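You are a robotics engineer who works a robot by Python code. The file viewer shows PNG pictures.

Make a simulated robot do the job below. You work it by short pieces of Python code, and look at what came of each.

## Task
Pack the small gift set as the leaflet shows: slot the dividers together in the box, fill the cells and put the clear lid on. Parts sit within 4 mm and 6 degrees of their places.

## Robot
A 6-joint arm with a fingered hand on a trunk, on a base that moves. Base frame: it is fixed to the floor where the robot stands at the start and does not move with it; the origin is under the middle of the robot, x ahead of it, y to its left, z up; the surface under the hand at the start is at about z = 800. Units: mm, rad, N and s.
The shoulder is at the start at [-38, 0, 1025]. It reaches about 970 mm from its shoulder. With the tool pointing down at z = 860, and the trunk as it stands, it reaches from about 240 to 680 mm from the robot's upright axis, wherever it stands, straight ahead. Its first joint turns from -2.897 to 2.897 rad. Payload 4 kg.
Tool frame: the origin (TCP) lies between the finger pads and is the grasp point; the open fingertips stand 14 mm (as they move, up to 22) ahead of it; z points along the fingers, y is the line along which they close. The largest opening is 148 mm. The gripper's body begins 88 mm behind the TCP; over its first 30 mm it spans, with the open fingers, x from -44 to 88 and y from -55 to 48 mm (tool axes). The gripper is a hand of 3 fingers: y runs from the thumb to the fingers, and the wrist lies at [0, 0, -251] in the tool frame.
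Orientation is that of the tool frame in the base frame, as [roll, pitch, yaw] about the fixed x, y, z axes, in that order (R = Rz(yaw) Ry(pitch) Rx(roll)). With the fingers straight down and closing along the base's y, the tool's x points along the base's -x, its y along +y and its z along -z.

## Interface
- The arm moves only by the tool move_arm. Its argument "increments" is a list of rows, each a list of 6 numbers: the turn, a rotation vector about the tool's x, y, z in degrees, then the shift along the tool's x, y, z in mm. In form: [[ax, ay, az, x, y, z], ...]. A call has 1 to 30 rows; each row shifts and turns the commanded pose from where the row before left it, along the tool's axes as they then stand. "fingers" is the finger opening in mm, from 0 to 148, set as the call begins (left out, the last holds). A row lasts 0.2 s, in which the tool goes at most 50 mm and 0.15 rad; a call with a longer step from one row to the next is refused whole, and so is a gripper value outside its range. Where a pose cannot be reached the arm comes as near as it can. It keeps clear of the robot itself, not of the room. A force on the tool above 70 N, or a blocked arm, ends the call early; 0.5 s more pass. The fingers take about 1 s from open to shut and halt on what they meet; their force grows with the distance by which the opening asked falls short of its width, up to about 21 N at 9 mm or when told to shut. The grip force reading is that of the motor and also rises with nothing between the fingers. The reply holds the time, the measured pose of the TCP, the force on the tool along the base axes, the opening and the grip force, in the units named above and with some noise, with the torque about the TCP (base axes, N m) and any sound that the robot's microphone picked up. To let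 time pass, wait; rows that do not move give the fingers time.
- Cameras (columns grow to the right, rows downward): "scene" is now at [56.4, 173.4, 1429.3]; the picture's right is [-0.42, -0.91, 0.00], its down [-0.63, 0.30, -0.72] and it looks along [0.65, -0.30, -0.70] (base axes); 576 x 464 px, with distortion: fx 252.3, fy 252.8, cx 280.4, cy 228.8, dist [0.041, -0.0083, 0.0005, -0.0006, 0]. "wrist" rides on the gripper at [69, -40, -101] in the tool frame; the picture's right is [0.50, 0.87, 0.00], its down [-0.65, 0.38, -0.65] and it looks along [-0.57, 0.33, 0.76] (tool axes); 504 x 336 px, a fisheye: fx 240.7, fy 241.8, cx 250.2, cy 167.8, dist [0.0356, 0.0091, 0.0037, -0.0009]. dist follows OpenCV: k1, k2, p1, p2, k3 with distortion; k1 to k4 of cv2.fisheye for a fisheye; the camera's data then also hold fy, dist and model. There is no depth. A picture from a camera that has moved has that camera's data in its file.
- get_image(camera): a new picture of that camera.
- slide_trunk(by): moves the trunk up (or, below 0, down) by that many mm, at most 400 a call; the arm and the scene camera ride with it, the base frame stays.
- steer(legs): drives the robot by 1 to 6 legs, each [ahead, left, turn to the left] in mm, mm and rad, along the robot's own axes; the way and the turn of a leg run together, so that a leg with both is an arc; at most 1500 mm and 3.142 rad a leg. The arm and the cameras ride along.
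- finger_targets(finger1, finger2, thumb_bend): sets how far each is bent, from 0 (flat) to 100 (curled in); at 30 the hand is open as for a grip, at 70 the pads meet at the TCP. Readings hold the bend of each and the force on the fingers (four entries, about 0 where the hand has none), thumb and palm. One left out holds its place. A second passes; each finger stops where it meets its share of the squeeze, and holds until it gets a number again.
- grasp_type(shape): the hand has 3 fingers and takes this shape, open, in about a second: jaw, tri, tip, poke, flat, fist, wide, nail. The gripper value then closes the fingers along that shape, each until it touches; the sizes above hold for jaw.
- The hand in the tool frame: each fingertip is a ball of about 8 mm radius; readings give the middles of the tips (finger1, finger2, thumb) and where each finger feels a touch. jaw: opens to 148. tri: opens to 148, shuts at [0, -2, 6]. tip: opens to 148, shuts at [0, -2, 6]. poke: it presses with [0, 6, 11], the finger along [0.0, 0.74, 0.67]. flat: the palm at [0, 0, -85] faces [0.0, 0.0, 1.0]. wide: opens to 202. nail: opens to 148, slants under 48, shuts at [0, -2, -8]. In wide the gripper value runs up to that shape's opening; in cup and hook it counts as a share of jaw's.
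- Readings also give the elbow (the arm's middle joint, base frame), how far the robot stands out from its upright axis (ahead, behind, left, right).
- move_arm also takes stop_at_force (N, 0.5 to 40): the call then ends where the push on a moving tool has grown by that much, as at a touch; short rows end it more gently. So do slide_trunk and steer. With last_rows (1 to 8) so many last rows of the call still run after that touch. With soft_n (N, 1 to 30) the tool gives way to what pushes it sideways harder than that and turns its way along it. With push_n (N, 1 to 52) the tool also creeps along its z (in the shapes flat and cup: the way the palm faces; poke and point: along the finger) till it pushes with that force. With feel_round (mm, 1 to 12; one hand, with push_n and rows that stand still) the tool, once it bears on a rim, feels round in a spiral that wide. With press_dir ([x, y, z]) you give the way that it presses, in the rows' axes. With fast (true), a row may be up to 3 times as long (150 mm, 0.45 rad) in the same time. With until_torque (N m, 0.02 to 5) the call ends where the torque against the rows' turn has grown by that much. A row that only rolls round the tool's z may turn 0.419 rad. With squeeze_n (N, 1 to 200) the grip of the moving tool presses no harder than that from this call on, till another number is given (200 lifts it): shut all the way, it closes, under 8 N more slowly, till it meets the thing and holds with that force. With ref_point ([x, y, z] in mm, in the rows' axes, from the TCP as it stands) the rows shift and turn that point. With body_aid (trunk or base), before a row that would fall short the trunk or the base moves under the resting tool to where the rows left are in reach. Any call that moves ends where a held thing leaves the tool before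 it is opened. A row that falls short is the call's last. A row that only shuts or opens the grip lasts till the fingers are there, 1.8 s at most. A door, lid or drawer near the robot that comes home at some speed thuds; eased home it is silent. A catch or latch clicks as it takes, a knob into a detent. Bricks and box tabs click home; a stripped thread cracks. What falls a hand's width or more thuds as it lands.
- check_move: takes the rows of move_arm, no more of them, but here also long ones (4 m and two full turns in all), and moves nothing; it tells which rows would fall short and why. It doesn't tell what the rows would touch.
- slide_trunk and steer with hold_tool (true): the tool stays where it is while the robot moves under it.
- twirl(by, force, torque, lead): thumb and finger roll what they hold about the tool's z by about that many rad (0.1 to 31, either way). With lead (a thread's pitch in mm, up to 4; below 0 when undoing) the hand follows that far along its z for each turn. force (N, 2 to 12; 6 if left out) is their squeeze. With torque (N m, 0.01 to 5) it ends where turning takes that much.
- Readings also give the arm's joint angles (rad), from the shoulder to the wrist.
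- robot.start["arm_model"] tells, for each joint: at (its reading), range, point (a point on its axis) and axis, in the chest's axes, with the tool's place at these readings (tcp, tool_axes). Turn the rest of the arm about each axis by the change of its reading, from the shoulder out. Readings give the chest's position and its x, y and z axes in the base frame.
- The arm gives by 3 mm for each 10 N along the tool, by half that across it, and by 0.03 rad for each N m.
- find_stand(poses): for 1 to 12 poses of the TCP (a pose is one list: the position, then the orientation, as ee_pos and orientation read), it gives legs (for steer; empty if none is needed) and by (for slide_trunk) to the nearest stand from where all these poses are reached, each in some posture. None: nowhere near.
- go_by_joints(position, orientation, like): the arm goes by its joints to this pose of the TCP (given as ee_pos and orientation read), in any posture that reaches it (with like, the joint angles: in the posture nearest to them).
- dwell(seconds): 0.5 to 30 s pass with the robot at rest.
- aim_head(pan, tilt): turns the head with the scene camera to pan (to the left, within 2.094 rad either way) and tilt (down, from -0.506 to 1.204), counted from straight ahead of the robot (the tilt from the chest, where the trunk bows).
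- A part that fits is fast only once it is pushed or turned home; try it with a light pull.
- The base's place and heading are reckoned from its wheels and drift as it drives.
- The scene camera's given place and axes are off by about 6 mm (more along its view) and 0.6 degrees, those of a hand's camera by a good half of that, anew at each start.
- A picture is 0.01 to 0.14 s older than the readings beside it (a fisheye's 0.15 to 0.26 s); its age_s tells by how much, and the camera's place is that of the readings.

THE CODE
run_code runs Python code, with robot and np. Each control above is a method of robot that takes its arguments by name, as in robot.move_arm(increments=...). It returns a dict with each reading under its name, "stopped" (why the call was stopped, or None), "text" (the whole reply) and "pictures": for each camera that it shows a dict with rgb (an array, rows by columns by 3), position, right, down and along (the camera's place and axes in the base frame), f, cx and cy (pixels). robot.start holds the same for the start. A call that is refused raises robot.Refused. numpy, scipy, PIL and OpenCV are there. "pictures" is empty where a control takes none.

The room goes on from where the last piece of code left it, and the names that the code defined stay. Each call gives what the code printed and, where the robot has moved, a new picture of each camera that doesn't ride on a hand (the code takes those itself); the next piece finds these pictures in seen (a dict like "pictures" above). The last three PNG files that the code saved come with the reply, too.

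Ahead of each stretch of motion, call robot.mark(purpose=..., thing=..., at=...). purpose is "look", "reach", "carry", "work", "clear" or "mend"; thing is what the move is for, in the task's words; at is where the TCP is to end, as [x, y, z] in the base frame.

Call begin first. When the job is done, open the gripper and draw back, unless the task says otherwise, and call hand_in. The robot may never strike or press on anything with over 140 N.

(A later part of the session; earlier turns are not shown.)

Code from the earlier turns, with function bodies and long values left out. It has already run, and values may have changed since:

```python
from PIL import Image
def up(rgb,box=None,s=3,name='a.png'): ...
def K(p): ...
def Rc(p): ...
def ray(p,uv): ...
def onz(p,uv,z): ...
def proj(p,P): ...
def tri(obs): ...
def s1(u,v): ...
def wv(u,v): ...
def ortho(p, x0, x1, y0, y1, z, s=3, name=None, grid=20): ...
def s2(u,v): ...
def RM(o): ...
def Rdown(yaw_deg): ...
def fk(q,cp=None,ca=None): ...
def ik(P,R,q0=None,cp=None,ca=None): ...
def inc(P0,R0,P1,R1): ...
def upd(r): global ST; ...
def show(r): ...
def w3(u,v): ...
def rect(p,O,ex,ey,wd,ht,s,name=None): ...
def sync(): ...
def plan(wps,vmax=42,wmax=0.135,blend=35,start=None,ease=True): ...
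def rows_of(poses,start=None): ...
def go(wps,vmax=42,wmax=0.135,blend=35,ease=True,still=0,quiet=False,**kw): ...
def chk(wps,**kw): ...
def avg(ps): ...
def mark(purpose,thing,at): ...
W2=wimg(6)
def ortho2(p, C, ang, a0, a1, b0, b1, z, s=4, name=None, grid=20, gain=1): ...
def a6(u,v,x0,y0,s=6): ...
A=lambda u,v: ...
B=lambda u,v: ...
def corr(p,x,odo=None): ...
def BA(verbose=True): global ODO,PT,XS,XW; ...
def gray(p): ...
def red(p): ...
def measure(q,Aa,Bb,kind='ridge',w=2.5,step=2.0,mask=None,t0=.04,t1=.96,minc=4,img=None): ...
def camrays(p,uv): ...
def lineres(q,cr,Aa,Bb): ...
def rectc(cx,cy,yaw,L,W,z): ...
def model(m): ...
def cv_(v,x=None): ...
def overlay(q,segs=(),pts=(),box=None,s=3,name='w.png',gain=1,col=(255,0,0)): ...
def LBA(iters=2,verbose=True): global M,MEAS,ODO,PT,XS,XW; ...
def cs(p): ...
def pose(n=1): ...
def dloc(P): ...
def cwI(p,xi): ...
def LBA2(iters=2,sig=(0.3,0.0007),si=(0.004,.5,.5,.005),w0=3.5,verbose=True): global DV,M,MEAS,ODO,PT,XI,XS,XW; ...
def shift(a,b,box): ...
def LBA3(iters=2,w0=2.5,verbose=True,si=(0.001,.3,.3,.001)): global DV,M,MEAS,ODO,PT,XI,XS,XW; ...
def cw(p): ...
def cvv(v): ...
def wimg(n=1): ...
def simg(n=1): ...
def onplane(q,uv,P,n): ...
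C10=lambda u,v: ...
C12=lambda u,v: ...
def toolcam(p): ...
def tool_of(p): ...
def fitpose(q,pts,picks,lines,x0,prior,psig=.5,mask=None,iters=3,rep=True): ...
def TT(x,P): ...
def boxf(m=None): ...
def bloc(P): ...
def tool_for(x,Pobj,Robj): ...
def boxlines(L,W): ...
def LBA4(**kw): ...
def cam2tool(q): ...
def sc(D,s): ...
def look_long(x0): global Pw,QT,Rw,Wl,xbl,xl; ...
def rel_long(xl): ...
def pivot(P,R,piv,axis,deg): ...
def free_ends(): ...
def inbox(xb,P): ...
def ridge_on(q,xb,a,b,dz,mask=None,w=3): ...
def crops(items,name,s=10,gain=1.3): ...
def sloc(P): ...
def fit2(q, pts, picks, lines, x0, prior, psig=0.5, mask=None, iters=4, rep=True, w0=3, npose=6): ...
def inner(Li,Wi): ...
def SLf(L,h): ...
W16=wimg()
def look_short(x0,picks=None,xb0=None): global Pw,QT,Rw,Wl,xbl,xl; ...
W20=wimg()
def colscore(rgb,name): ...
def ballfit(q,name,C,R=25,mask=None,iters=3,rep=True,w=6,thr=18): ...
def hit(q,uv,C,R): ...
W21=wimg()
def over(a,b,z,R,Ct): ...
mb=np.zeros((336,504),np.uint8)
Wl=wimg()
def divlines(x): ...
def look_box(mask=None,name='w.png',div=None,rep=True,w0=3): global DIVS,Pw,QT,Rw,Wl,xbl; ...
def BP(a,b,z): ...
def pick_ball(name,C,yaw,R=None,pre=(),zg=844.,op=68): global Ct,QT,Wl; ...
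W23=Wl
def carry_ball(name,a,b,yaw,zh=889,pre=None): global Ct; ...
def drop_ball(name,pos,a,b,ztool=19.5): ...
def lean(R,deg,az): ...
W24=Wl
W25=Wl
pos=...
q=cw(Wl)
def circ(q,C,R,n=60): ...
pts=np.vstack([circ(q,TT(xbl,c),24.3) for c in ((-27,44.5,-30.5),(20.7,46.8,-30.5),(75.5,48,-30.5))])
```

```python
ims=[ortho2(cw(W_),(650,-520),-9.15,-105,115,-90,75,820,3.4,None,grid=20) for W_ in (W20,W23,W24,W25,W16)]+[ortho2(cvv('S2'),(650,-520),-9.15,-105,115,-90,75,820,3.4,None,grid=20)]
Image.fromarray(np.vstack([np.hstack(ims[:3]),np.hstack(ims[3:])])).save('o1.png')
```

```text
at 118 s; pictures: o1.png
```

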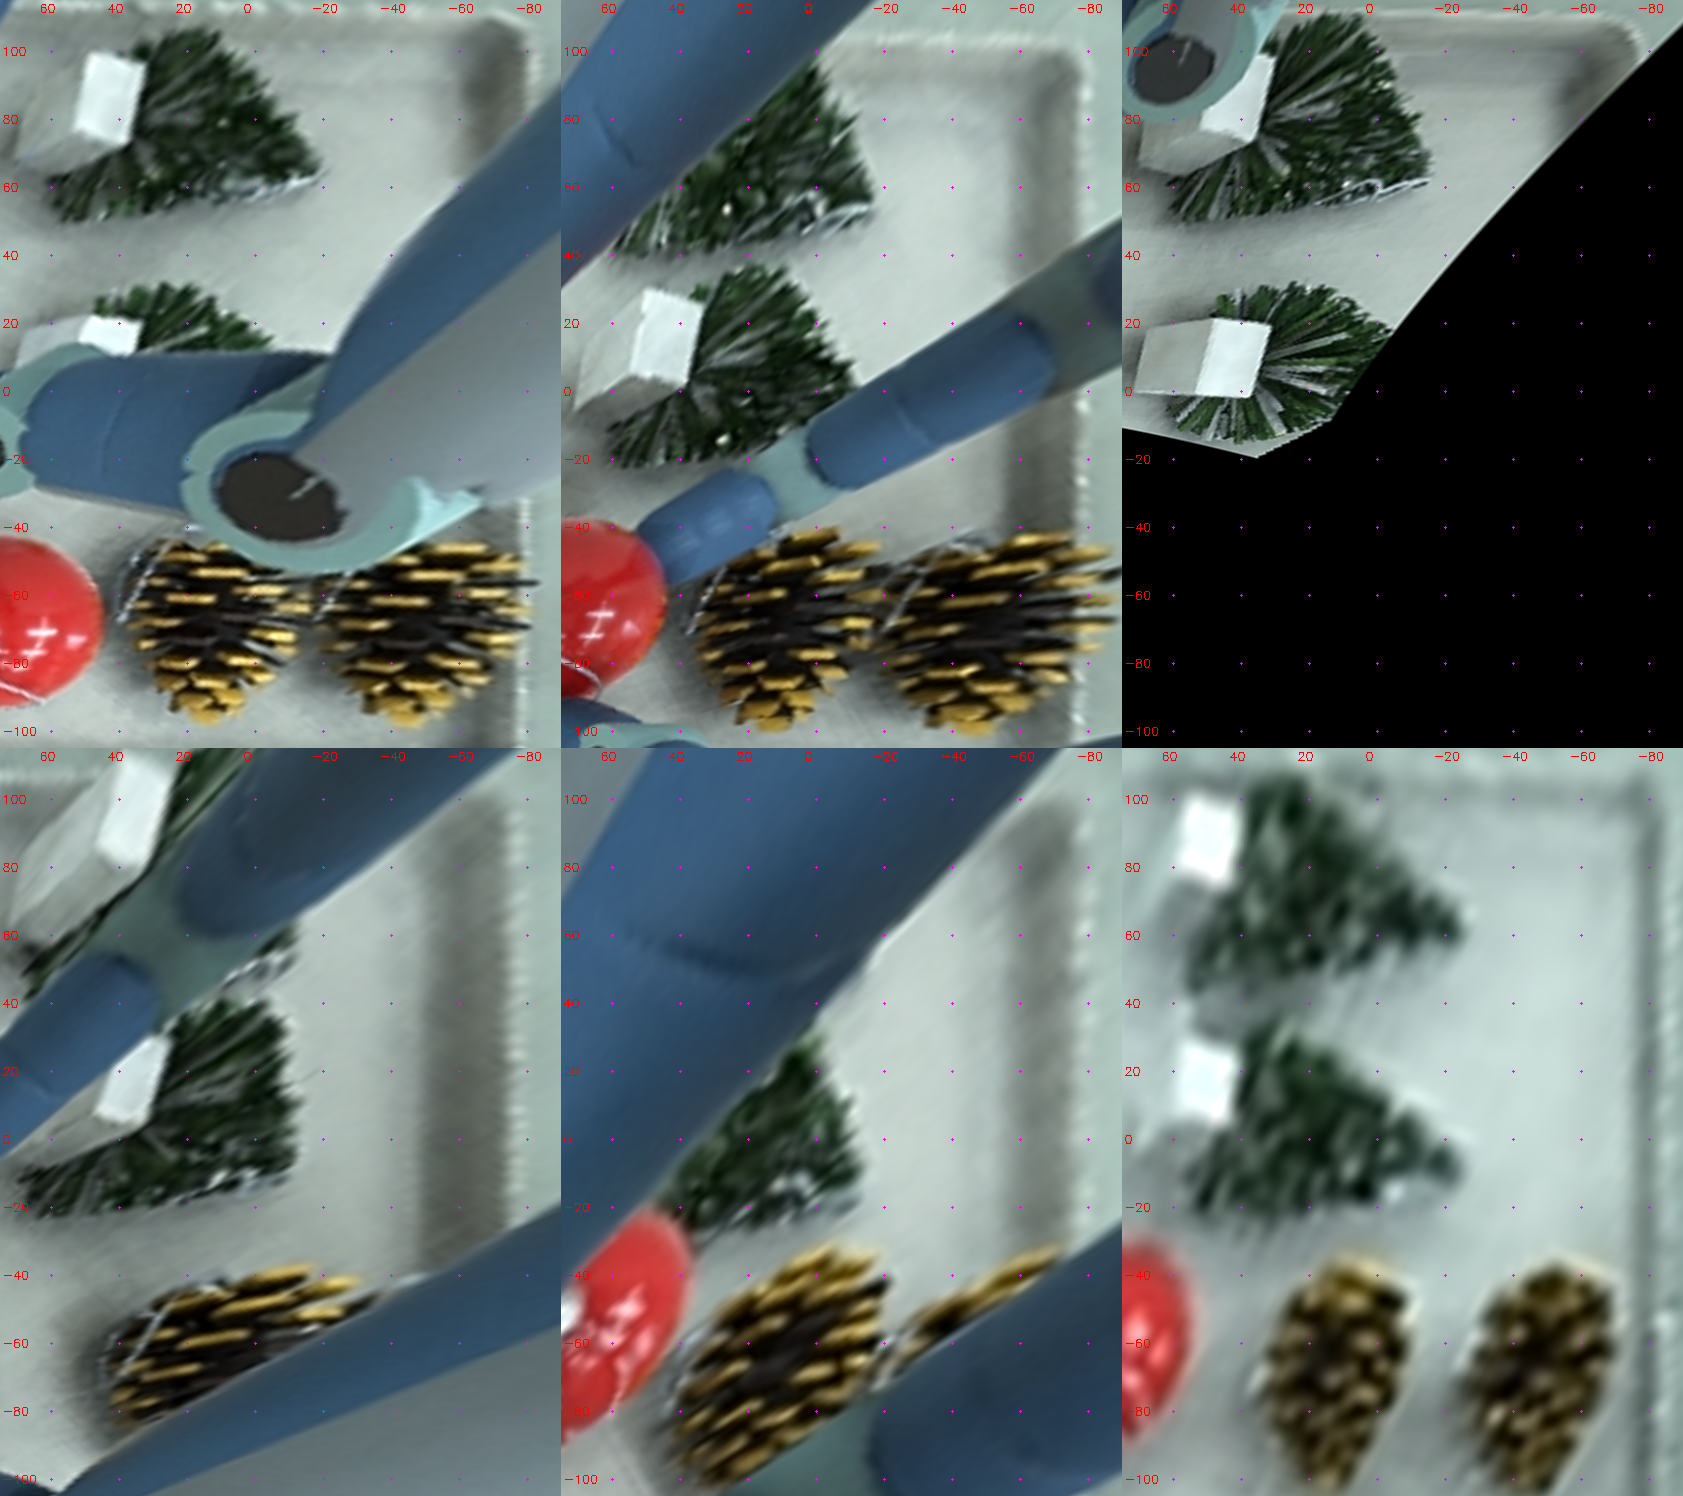

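```python
TR=np.array([650,-520,0,0,0,-9.15])
q20,q21,q23,q24,q25=[cw(W_) for W_ in (W20,W21,W23,W24,W25)];qS=cvv('S2')
t2={'top near tipside':[(q24,w3(93,91)),(q23,w3(884,636))],'top near end':[(q24,w3(159,80)),(q23,w3(930,612))],'top far end':[(q24,w3(175,198)),(q23,w3(985,645))],'top far tipside':[(q24,w3(112,199)),(q23,w3(936,672))],'bot near end':[(q24,w3(241,66)),(q23,w3(940,553))],'bot far end':[(q24,w3(248,172)),(q23,w3(983,585))],
'tip1':[(q20,w3(446,633)),(q24,w3(65,376)),(q23,w3(900,766)),(qS,B(494,117))],
't1 top near tipside':[(q20,w3(561,606)),(q24,w3(231,404)),(qS,B(355,134))],
'tip2':[(qS,B(546,187)),(q25,a6(358,516,0,0,2))],
'cone1 tip':[(q20,w3(183,292)),(q23,w3(494,566)),(qS,B(567,309))],'cone2 tip':[(q20,w3(113,384)),(q23,w3(445,680)),(qS,B(661,281))],
'tray far right corner':[(q20,w3(440,719)),(q23,w3(895,845)),(qS,B(535,57))]}
for k,o in t2.items():
    X,e=tri(o);print(k,inbox(TR,X),e)
```

```text
top near tipside [ -2.9  44.  825.3] [array([ 0.5, -0.3]), array([-0.1,  0.4])]
top near end [ -2.4  61.8 829.1] [array([-1.2,  0.6]), array([ 0.2, -0.8])]
top far end [ 16.4  60.6 832.7] [array([ 0.2, -0.1]), array([-0. ,  0.2])]
top far tipside [ 15.9  42.4 829.4] [array([ 0.2, -0.1]), array([-0. ,  0.1])]
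bot near end [  1.9  65.5 810.8] [array([ 0.3, -0.2]), array([-0.1,  0.2])]
bot far end [ 22.1  60.7 810.5] [array([ 1.6, -0.9]), array([-0.3,  1.2])]
tip1 [ 72.5 -35.5 806.3] [array([-0.2,  0.1]), array([-0.2, -1.4]), array([1.5, 0.1]), array([0.2, 0. ])]
t1 top near tipside [ 41.7  75.  856. ] [array([ 0.9, -2.9]), array([-1.5,  0.5]), array([ 0.1, -0.6])]
tip2 [ -0.6 -32.6 807.8] [array([0.1, 0.2]), array([0.4, 0.6])]
cone1 tip [-98.7   8.6 815. ] [array([-2.2,  1.2]), array([ 2. , -1.5]), array([-0.1,  0.2])]
cone2 tip [-99.6 -50.9 816. ] [array([-1.6,  0.2]), array([ 1.5, -1.7]), array([ 0.1, -0.2])]
tray far right corner [110.8 -84.6 813.6] [array([-1.7, -1.1]), array([ 2.5, -0.6]), array([ 0.2, -0.3])]
at 118 s; pictures: none, as the robot has not moved
```

```python
import inspect
S=simg();W=wimg()
from PIL import Image
Image.fromarray(S['rgb']).resize((1728,1392),Image.LANCZOS).save('s.png')
Image.fromarray(W['rgb']).resize((1512,1008),Image.LANCZOS).save('w.png')
import os
print([f for f in os.listdir('.') if f.endswith('png')])
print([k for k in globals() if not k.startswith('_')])
```

```text
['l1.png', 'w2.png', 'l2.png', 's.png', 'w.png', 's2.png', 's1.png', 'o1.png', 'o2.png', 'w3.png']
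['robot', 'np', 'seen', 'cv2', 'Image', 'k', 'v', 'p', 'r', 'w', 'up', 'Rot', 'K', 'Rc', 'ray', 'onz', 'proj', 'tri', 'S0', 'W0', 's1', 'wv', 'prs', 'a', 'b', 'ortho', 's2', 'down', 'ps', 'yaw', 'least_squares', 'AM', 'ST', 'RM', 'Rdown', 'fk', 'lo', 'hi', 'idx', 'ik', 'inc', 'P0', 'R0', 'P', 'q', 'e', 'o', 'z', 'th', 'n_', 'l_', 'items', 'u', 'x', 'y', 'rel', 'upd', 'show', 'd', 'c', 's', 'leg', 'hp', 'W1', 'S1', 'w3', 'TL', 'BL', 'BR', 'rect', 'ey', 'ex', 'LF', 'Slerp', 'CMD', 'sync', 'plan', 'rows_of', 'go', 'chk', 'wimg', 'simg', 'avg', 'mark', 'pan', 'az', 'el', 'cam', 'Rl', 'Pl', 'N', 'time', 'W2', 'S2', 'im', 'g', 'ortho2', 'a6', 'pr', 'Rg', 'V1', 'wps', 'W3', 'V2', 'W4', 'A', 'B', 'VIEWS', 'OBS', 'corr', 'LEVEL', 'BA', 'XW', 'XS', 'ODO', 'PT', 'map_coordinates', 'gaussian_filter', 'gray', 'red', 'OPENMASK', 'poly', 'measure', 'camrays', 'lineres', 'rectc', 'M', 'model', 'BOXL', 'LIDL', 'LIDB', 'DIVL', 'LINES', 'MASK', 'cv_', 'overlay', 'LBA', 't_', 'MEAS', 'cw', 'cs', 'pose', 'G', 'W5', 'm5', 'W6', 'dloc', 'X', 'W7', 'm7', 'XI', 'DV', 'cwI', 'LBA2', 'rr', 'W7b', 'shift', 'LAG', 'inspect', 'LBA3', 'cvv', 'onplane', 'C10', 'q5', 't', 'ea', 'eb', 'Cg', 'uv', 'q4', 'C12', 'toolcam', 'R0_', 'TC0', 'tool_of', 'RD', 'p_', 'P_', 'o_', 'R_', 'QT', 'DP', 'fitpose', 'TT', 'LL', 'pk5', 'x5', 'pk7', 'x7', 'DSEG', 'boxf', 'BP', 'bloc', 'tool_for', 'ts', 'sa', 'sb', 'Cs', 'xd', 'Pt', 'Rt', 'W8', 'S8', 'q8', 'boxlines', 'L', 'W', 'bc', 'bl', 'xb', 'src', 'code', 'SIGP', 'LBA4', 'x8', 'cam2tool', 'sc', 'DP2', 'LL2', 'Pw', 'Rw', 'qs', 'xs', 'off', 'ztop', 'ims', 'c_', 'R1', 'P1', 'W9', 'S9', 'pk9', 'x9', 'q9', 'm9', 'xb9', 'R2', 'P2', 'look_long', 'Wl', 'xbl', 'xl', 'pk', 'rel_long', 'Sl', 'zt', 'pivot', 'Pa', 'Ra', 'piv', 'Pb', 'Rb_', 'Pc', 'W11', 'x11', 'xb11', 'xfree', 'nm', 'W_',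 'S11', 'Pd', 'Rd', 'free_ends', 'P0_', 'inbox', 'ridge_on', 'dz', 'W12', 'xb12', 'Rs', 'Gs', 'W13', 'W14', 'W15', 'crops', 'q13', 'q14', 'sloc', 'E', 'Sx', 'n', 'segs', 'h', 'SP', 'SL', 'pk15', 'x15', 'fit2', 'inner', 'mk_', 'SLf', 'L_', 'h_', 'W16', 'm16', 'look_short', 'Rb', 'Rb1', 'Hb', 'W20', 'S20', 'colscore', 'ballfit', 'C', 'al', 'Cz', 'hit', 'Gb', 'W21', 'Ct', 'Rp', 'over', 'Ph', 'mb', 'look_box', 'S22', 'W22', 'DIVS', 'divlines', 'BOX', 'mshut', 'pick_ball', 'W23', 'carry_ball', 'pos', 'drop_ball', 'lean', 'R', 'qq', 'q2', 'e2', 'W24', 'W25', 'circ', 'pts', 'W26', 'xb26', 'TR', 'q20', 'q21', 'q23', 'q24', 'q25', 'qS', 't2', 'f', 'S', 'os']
at 118 s; pictures: s.png, w.png
```

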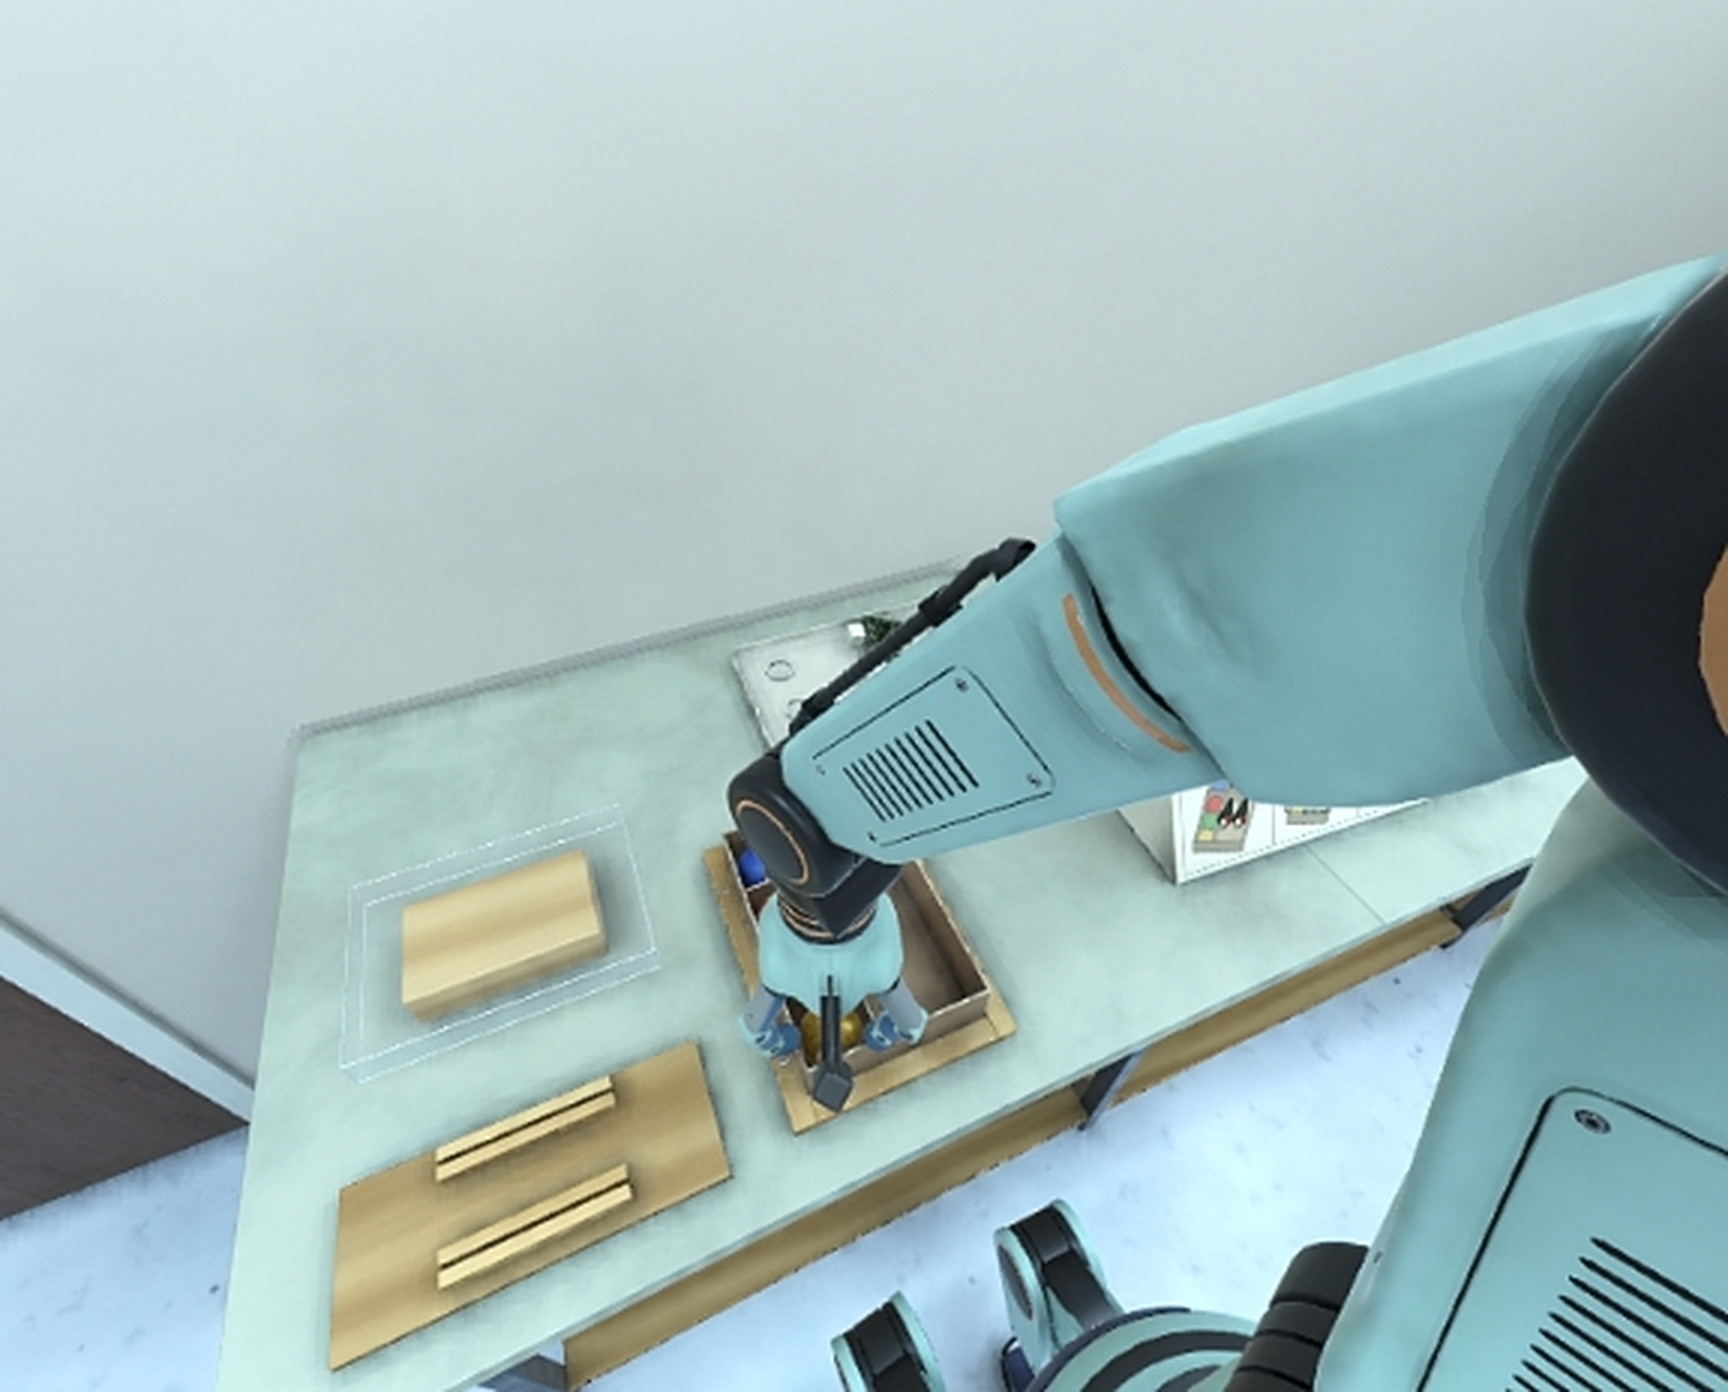

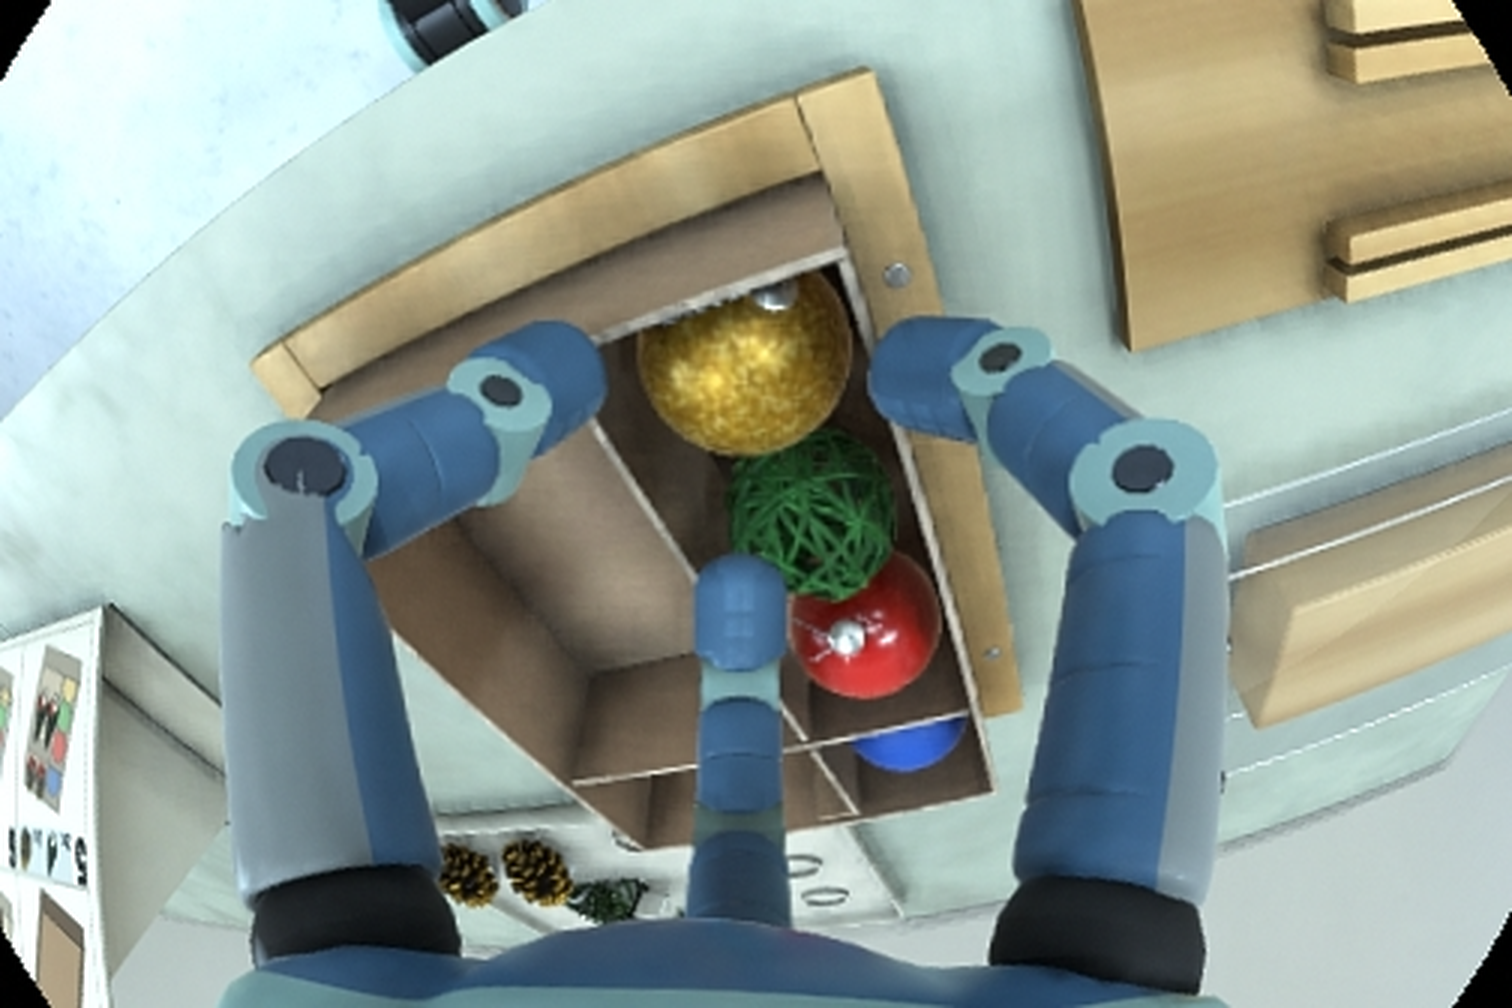

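View l1.png

```text
The path l1.png is not an absolute path, it should start with `/`. Maybe you meant /l1.png?
```

```python
print(os.getcwd())
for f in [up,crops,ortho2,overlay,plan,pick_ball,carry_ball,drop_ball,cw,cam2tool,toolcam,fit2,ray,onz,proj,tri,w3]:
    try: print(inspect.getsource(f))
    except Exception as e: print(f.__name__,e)
Image.fromarray(W2['rgb']).resize((1512,1008),Image.LANCZOS).save('w2.png')
Image.open('l1.png').save('l1.png');Image.open('l2.png').save('l2.png')
```

```text
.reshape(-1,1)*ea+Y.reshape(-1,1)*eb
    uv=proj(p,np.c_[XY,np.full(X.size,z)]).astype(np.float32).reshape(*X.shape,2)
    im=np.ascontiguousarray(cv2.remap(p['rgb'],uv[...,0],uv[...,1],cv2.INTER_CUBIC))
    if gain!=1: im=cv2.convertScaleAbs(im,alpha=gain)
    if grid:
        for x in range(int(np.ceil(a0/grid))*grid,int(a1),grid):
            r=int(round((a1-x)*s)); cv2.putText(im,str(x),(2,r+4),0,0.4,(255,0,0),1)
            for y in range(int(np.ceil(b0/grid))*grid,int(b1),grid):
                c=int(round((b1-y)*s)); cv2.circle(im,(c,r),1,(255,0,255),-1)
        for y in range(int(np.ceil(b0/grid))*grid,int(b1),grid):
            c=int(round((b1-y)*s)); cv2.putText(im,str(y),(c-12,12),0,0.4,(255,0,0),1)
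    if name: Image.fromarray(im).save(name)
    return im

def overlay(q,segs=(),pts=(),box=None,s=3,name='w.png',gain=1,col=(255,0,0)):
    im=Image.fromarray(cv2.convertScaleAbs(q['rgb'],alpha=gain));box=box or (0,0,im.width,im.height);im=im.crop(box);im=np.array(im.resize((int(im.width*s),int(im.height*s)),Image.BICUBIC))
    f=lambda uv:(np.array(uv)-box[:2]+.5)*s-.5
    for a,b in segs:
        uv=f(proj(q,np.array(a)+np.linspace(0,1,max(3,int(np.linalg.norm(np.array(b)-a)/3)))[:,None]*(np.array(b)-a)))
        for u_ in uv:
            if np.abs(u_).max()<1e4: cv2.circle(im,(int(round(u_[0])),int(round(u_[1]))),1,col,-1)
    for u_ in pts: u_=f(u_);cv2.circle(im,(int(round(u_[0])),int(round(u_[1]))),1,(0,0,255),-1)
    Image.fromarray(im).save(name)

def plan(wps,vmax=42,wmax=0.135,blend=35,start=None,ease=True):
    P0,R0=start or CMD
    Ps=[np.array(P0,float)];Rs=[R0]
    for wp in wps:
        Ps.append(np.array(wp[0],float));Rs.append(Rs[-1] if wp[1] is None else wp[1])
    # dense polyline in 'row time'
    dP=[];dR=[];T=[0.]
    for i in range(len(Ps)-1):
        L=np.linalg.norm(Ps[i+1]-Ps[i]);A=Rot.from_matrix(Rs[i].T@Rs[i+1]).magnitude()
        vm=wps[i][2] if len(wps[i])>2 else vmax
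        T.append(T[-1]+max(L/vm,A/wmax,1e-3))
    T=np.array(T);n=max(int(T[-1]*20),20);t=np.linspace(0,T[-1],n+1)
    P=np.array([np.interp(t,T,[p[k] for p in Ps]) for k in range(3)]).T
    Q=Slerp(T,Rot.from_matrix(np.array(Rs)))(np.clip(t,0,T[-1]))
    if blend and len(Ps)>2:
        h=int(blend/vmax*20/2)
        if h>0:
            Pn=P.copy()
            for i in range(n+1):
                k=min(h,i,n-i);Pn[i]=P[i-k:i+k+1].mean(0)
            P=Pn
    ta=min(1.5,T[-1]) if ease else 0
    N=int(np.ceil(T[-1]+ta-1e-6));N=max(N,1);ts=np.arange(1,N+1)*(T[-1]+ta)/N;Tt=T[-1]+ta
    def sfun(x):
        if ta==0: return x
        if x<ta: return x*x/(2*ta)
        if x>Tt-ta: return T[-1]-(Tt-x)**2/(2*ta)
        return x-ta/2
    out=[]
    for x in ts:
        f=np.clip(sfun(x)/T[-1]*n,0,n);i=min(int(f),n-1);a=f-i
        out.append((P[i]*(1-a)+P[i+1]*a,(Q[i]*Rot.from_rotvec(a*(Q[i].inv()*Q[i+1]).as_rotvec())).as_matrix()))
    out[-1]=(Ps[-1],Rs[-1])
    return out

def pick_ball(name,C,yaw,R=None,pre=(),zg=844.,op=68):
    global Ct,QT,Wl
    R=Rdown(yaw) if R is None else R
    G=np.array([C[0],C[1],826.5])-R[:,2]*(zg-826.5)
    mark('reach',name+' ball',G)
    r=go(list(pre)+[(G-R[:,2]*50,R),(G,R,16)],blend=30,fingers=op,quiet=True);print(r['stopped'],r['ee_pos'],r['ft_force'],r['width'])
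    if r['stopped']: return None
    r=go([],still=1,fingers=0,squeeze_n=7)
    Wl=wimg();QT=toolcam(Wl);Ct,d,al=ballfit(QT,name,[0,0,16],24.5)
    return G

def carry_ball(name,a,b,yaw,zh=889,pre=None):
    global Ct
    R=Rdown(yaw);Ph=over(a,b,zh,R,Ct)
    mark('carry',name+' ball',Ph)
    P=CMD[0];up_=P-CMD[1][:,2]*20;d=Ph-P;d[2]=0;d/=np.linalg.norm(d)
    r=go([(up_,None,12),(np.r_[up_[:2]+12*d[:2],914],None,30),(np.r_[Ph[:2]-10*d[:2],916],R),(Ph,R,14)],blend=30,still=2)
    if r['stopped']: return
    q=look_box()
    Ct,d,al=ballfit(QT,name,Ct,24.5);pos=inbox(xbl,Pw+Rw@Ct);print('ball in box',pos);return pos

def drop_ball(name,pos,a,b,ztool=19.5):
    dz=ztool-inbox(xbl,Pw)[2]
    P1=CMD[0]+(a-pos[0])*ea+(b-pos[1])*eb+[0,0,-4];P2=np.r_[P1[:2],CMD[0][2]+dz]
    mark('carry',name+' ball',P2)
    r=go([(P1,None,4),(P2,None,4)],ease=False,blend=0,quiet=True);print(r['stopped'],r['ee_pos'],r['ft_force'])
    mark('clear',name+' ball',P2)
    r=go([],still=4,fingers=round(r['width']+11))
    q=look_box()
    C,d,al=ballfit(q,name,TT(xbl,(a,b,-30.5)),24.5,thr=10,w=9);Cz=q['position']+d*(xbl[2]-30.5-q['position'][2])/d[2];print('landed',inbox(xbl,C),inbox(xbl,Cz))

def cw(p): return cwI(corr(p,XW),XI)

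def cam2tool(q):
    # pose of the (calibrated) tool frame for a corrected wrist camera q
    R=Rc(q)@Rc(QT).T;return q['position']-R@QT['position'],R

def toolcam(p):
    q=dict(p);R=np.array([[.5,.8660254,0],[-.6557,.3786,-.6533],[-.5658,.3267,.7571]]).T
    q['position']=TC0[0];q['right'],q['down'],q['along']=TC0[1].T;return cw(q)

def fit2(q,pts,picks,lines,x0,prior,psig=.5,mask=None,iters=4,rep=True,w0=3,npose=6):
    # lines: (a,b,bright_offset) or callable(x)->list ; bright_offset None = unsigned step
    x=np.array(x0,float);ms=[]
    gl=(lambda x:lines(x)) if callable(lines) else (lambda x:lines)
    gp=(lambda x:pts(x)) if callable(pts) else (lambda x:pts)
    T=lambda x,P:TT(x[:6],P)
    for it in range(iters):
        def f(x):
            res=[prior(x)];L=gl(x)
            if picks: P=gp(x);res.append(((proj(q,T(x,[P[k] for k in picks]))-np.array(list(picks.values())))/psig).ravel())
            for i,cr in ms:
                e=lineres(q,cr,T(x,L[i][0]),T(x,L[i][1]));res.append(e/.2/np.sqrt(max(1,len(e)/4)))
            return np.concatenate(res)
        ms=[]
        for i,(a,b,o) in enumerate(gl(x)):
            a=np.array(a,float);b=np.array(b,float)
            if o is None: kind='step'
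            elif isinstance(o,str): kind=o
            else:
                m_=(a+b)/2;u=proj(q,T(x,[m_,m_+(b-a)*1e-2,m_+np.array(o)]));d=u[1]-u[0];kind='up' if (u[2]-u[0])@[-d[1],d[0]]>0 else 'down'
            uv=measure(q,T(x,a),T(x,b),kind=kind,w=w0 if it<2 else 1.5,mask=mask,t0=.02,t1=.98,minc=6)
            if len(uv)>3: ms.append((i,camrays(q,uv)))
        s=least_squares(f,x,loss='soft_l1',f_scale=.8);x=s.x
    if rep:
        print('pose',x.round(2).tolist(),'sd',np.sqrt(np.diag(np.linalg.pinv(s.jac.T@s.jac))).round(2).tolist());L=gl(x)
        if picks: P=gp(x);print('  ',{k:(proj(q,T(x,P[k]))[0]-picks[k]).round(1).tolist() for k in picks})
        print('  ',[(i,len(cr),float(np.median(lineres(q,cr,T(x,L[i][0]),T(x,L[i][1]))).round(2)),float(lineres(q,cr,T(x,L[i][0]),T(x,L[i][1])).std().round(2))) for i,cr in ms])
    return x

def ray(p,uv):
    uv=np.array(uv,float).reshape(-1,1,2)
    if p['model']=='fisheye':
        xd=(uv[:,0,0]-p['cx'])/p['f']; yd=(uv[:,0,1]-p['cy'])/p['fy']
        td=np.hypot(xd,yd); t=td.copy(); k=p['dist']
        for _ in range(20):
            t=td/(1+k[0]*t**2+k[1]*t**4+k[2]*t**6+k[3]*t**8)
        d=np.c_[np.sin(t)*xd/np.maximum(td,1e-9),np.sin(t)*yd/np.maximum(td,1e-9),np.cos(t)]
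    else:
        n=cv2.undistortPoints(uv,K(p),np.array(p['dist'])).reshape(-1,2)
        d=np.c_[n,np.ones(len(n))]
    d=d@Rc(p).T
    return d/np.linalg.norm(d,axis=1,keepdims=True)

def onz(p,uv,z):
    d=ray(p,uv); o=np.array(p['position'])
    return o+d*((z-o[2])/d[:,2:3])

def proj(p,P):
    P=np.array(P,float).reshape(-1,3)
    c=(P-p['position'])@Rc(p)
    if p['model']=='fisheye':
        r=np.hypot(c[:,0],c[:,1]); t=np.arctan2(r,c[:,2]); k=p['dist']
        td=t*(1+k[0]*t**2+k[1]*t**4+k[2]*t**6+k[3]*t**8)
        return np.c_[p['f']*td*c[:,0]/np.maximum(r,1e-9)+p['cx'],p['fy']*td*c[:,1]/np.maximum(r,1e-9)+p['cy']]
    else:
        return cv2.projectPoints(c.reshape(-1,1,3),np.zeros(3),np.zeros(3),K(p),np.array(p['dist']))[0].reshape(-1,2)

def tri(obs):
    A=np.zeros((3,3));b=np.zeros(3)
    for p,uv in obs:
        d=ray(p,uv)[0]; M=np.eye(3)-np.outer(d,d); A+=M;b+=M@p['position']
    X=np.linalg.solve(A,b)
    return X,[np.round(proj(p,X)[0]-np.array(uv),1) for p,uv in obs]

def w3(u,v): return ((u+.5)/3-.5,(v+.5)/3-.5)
at 118 s; pictures: w2.png, l1.png, l2.png
```

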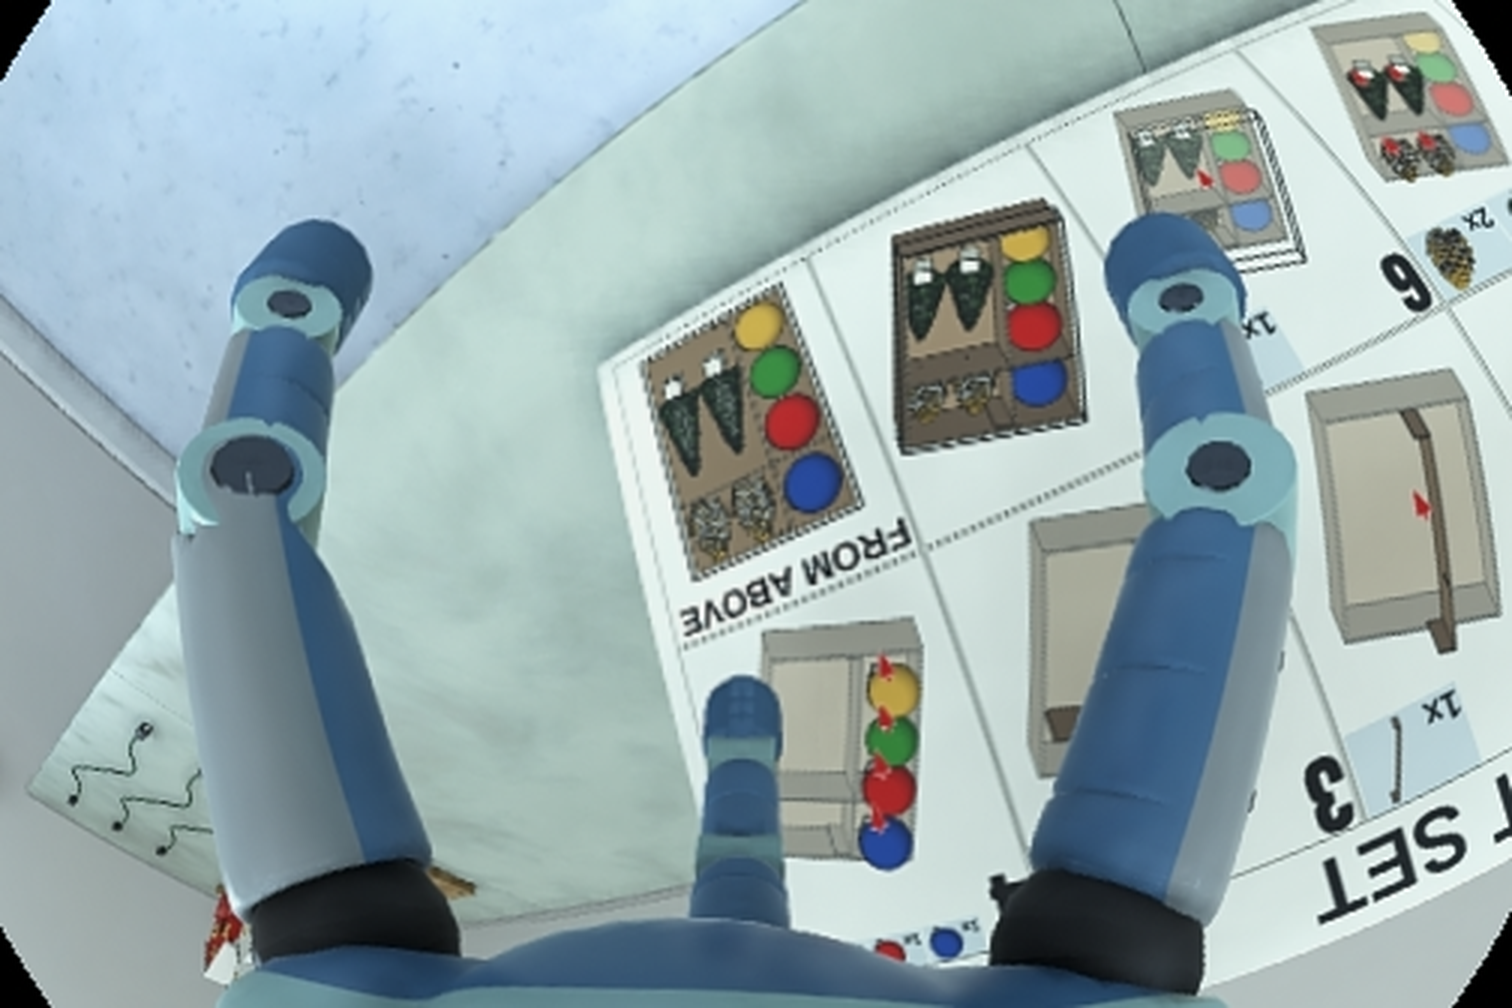

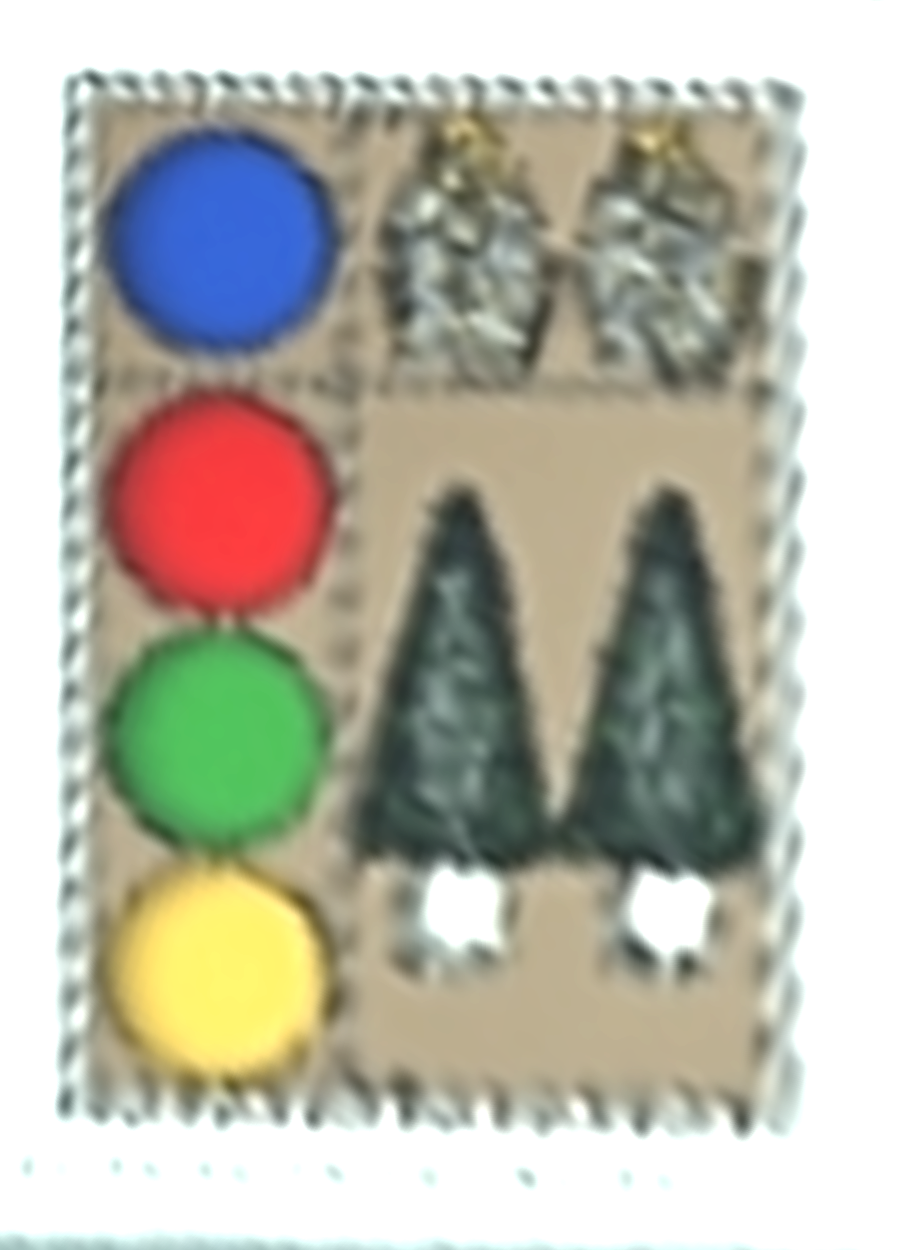

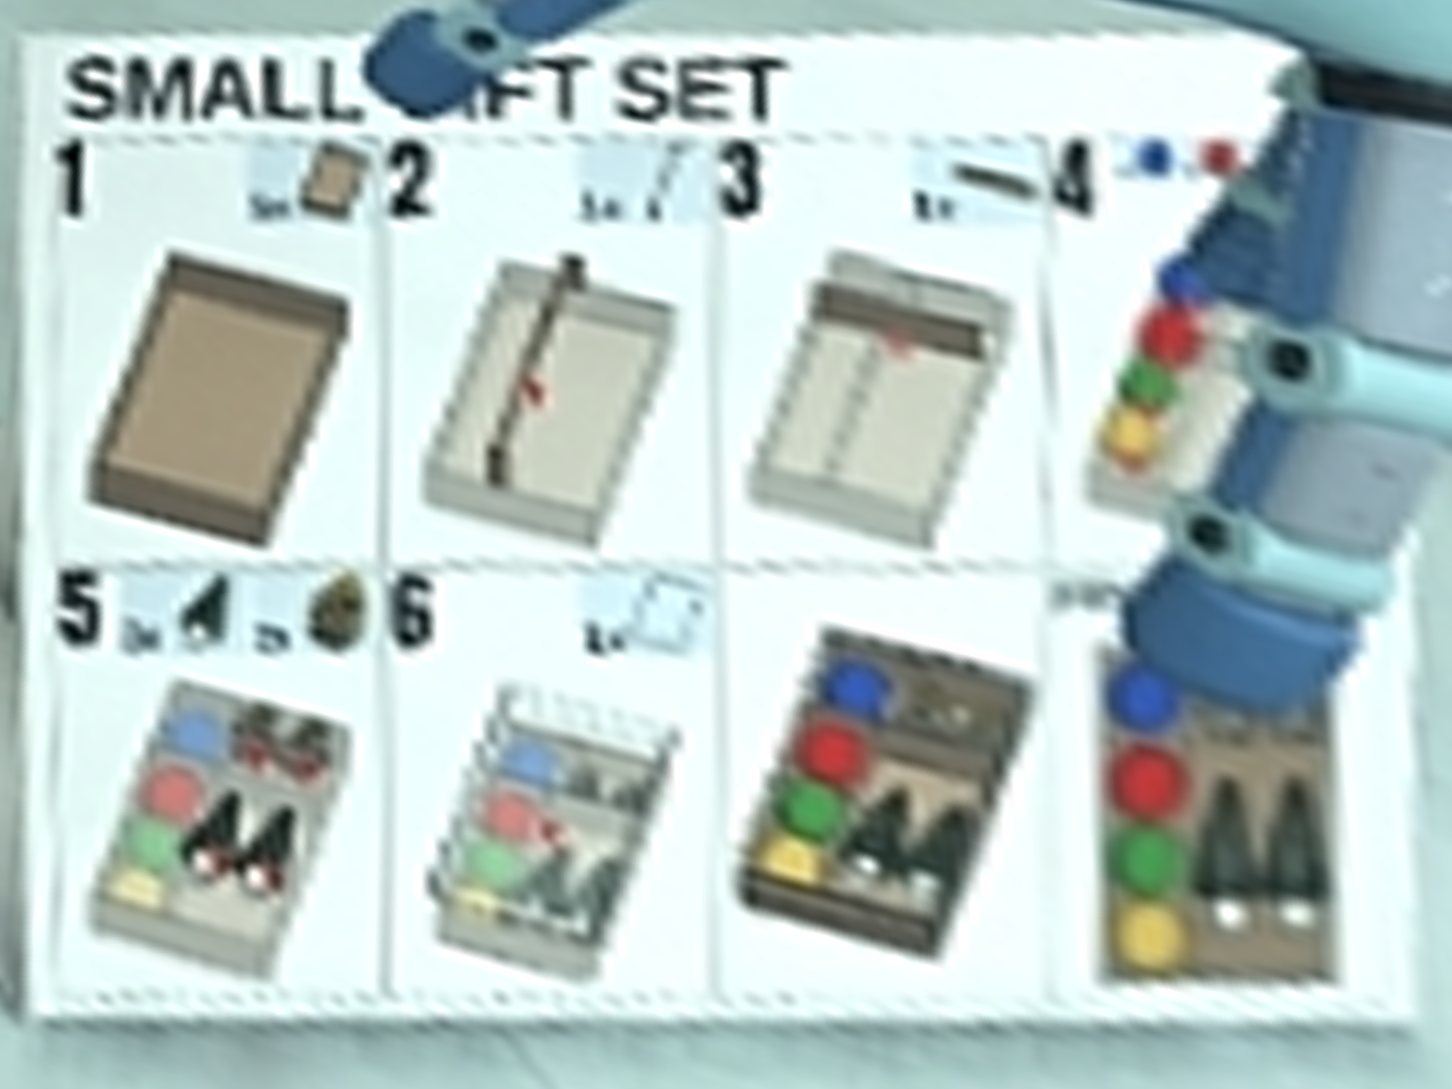

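```python
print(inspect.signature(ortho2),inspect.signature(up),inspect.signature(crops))
for nm,q_ in (('o1.png',q24),('o2.png',q25)):
    ortho2(q_,TR[:2],TR[5],-115,115,-95,100,818,5,nm,20)
Image.fromarray(W25['rgb']).resize((1512,1008),Image.LANCZOS).save('w2.png')
cc=np.array([9,54,820.]);tp=np.array([-.6,-32.6,807.8]);ax=(tp-cc)/np.linalg.norm(tp-cc)
G=TT(TR,cc+ax*12.5);print(G,np.hypot(G[0]-69.2,G[1]+261))
for dg in (0,4,8):
  for la in (-20,-105):
    R=lean(Rdown(-195.5),dg,la)
    print(dg,la,R[:,2],[ (ik(G+[0,0,dz],R,[.2,.8,0,1.2,0,1.,1.6])) for dz in (8,60,100)])
```

```text
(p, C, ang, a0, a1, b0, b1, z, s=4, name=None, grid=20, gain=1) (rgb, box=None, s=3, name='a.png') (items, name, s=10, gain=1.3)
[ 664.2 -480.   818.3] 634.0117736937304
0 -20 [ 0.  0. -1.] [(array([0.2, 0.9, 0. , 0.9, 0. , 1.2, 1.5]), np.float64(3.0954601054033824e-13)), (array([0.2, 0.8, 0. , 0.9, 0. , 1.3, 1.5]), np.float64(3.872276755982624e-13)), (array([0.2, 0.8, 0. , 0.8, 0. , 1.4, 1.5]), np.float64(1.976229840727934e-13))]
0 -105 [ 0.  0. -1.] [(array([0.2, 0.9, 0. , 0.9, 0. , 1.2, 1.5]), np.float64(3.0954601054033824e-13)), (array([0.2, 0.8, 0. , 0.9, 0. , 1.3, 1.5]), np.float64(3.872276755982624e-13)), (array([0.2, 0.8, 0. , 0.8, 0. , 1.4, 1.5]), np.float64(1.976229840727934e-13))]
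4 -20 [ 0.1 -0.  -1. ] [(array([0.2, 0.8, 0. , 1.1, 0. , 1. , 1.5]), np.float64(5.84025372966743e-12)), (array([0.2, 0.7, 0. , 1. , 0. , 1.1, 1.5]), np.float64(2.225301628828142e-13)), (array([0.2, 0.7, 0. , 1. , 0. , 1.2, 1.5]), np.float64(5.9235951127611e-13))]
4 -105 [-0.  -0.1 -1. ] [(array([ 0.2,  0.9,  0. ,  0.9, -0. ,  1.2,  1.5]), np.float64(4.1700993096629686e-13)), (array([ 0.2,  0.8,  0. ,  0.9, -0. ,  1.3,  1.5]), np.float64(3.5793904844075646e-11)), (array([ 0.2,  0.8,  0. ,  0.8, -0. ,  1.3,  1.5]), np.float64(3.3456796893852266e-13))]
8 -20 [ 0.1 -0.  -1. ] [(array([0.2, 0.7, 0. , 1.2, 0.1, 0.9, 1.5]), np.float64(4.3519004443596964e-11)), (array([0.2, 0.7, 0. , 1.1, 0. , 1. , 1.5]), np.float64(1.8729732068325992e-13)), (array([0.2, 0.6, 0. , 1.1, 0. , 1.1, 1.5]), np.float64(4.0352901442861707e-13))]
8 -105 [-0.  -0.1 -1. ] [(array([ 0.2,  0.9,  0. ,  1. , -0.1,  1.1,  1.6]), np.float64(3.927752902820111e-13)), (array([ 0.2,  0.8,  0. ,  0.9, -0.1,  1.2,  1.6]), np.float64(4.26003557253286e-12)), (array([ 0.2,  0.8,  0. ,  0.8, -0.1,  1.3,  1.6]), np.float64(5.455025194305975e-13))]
at 118 s; pictures: o1.png, o2.png, w2.png
```

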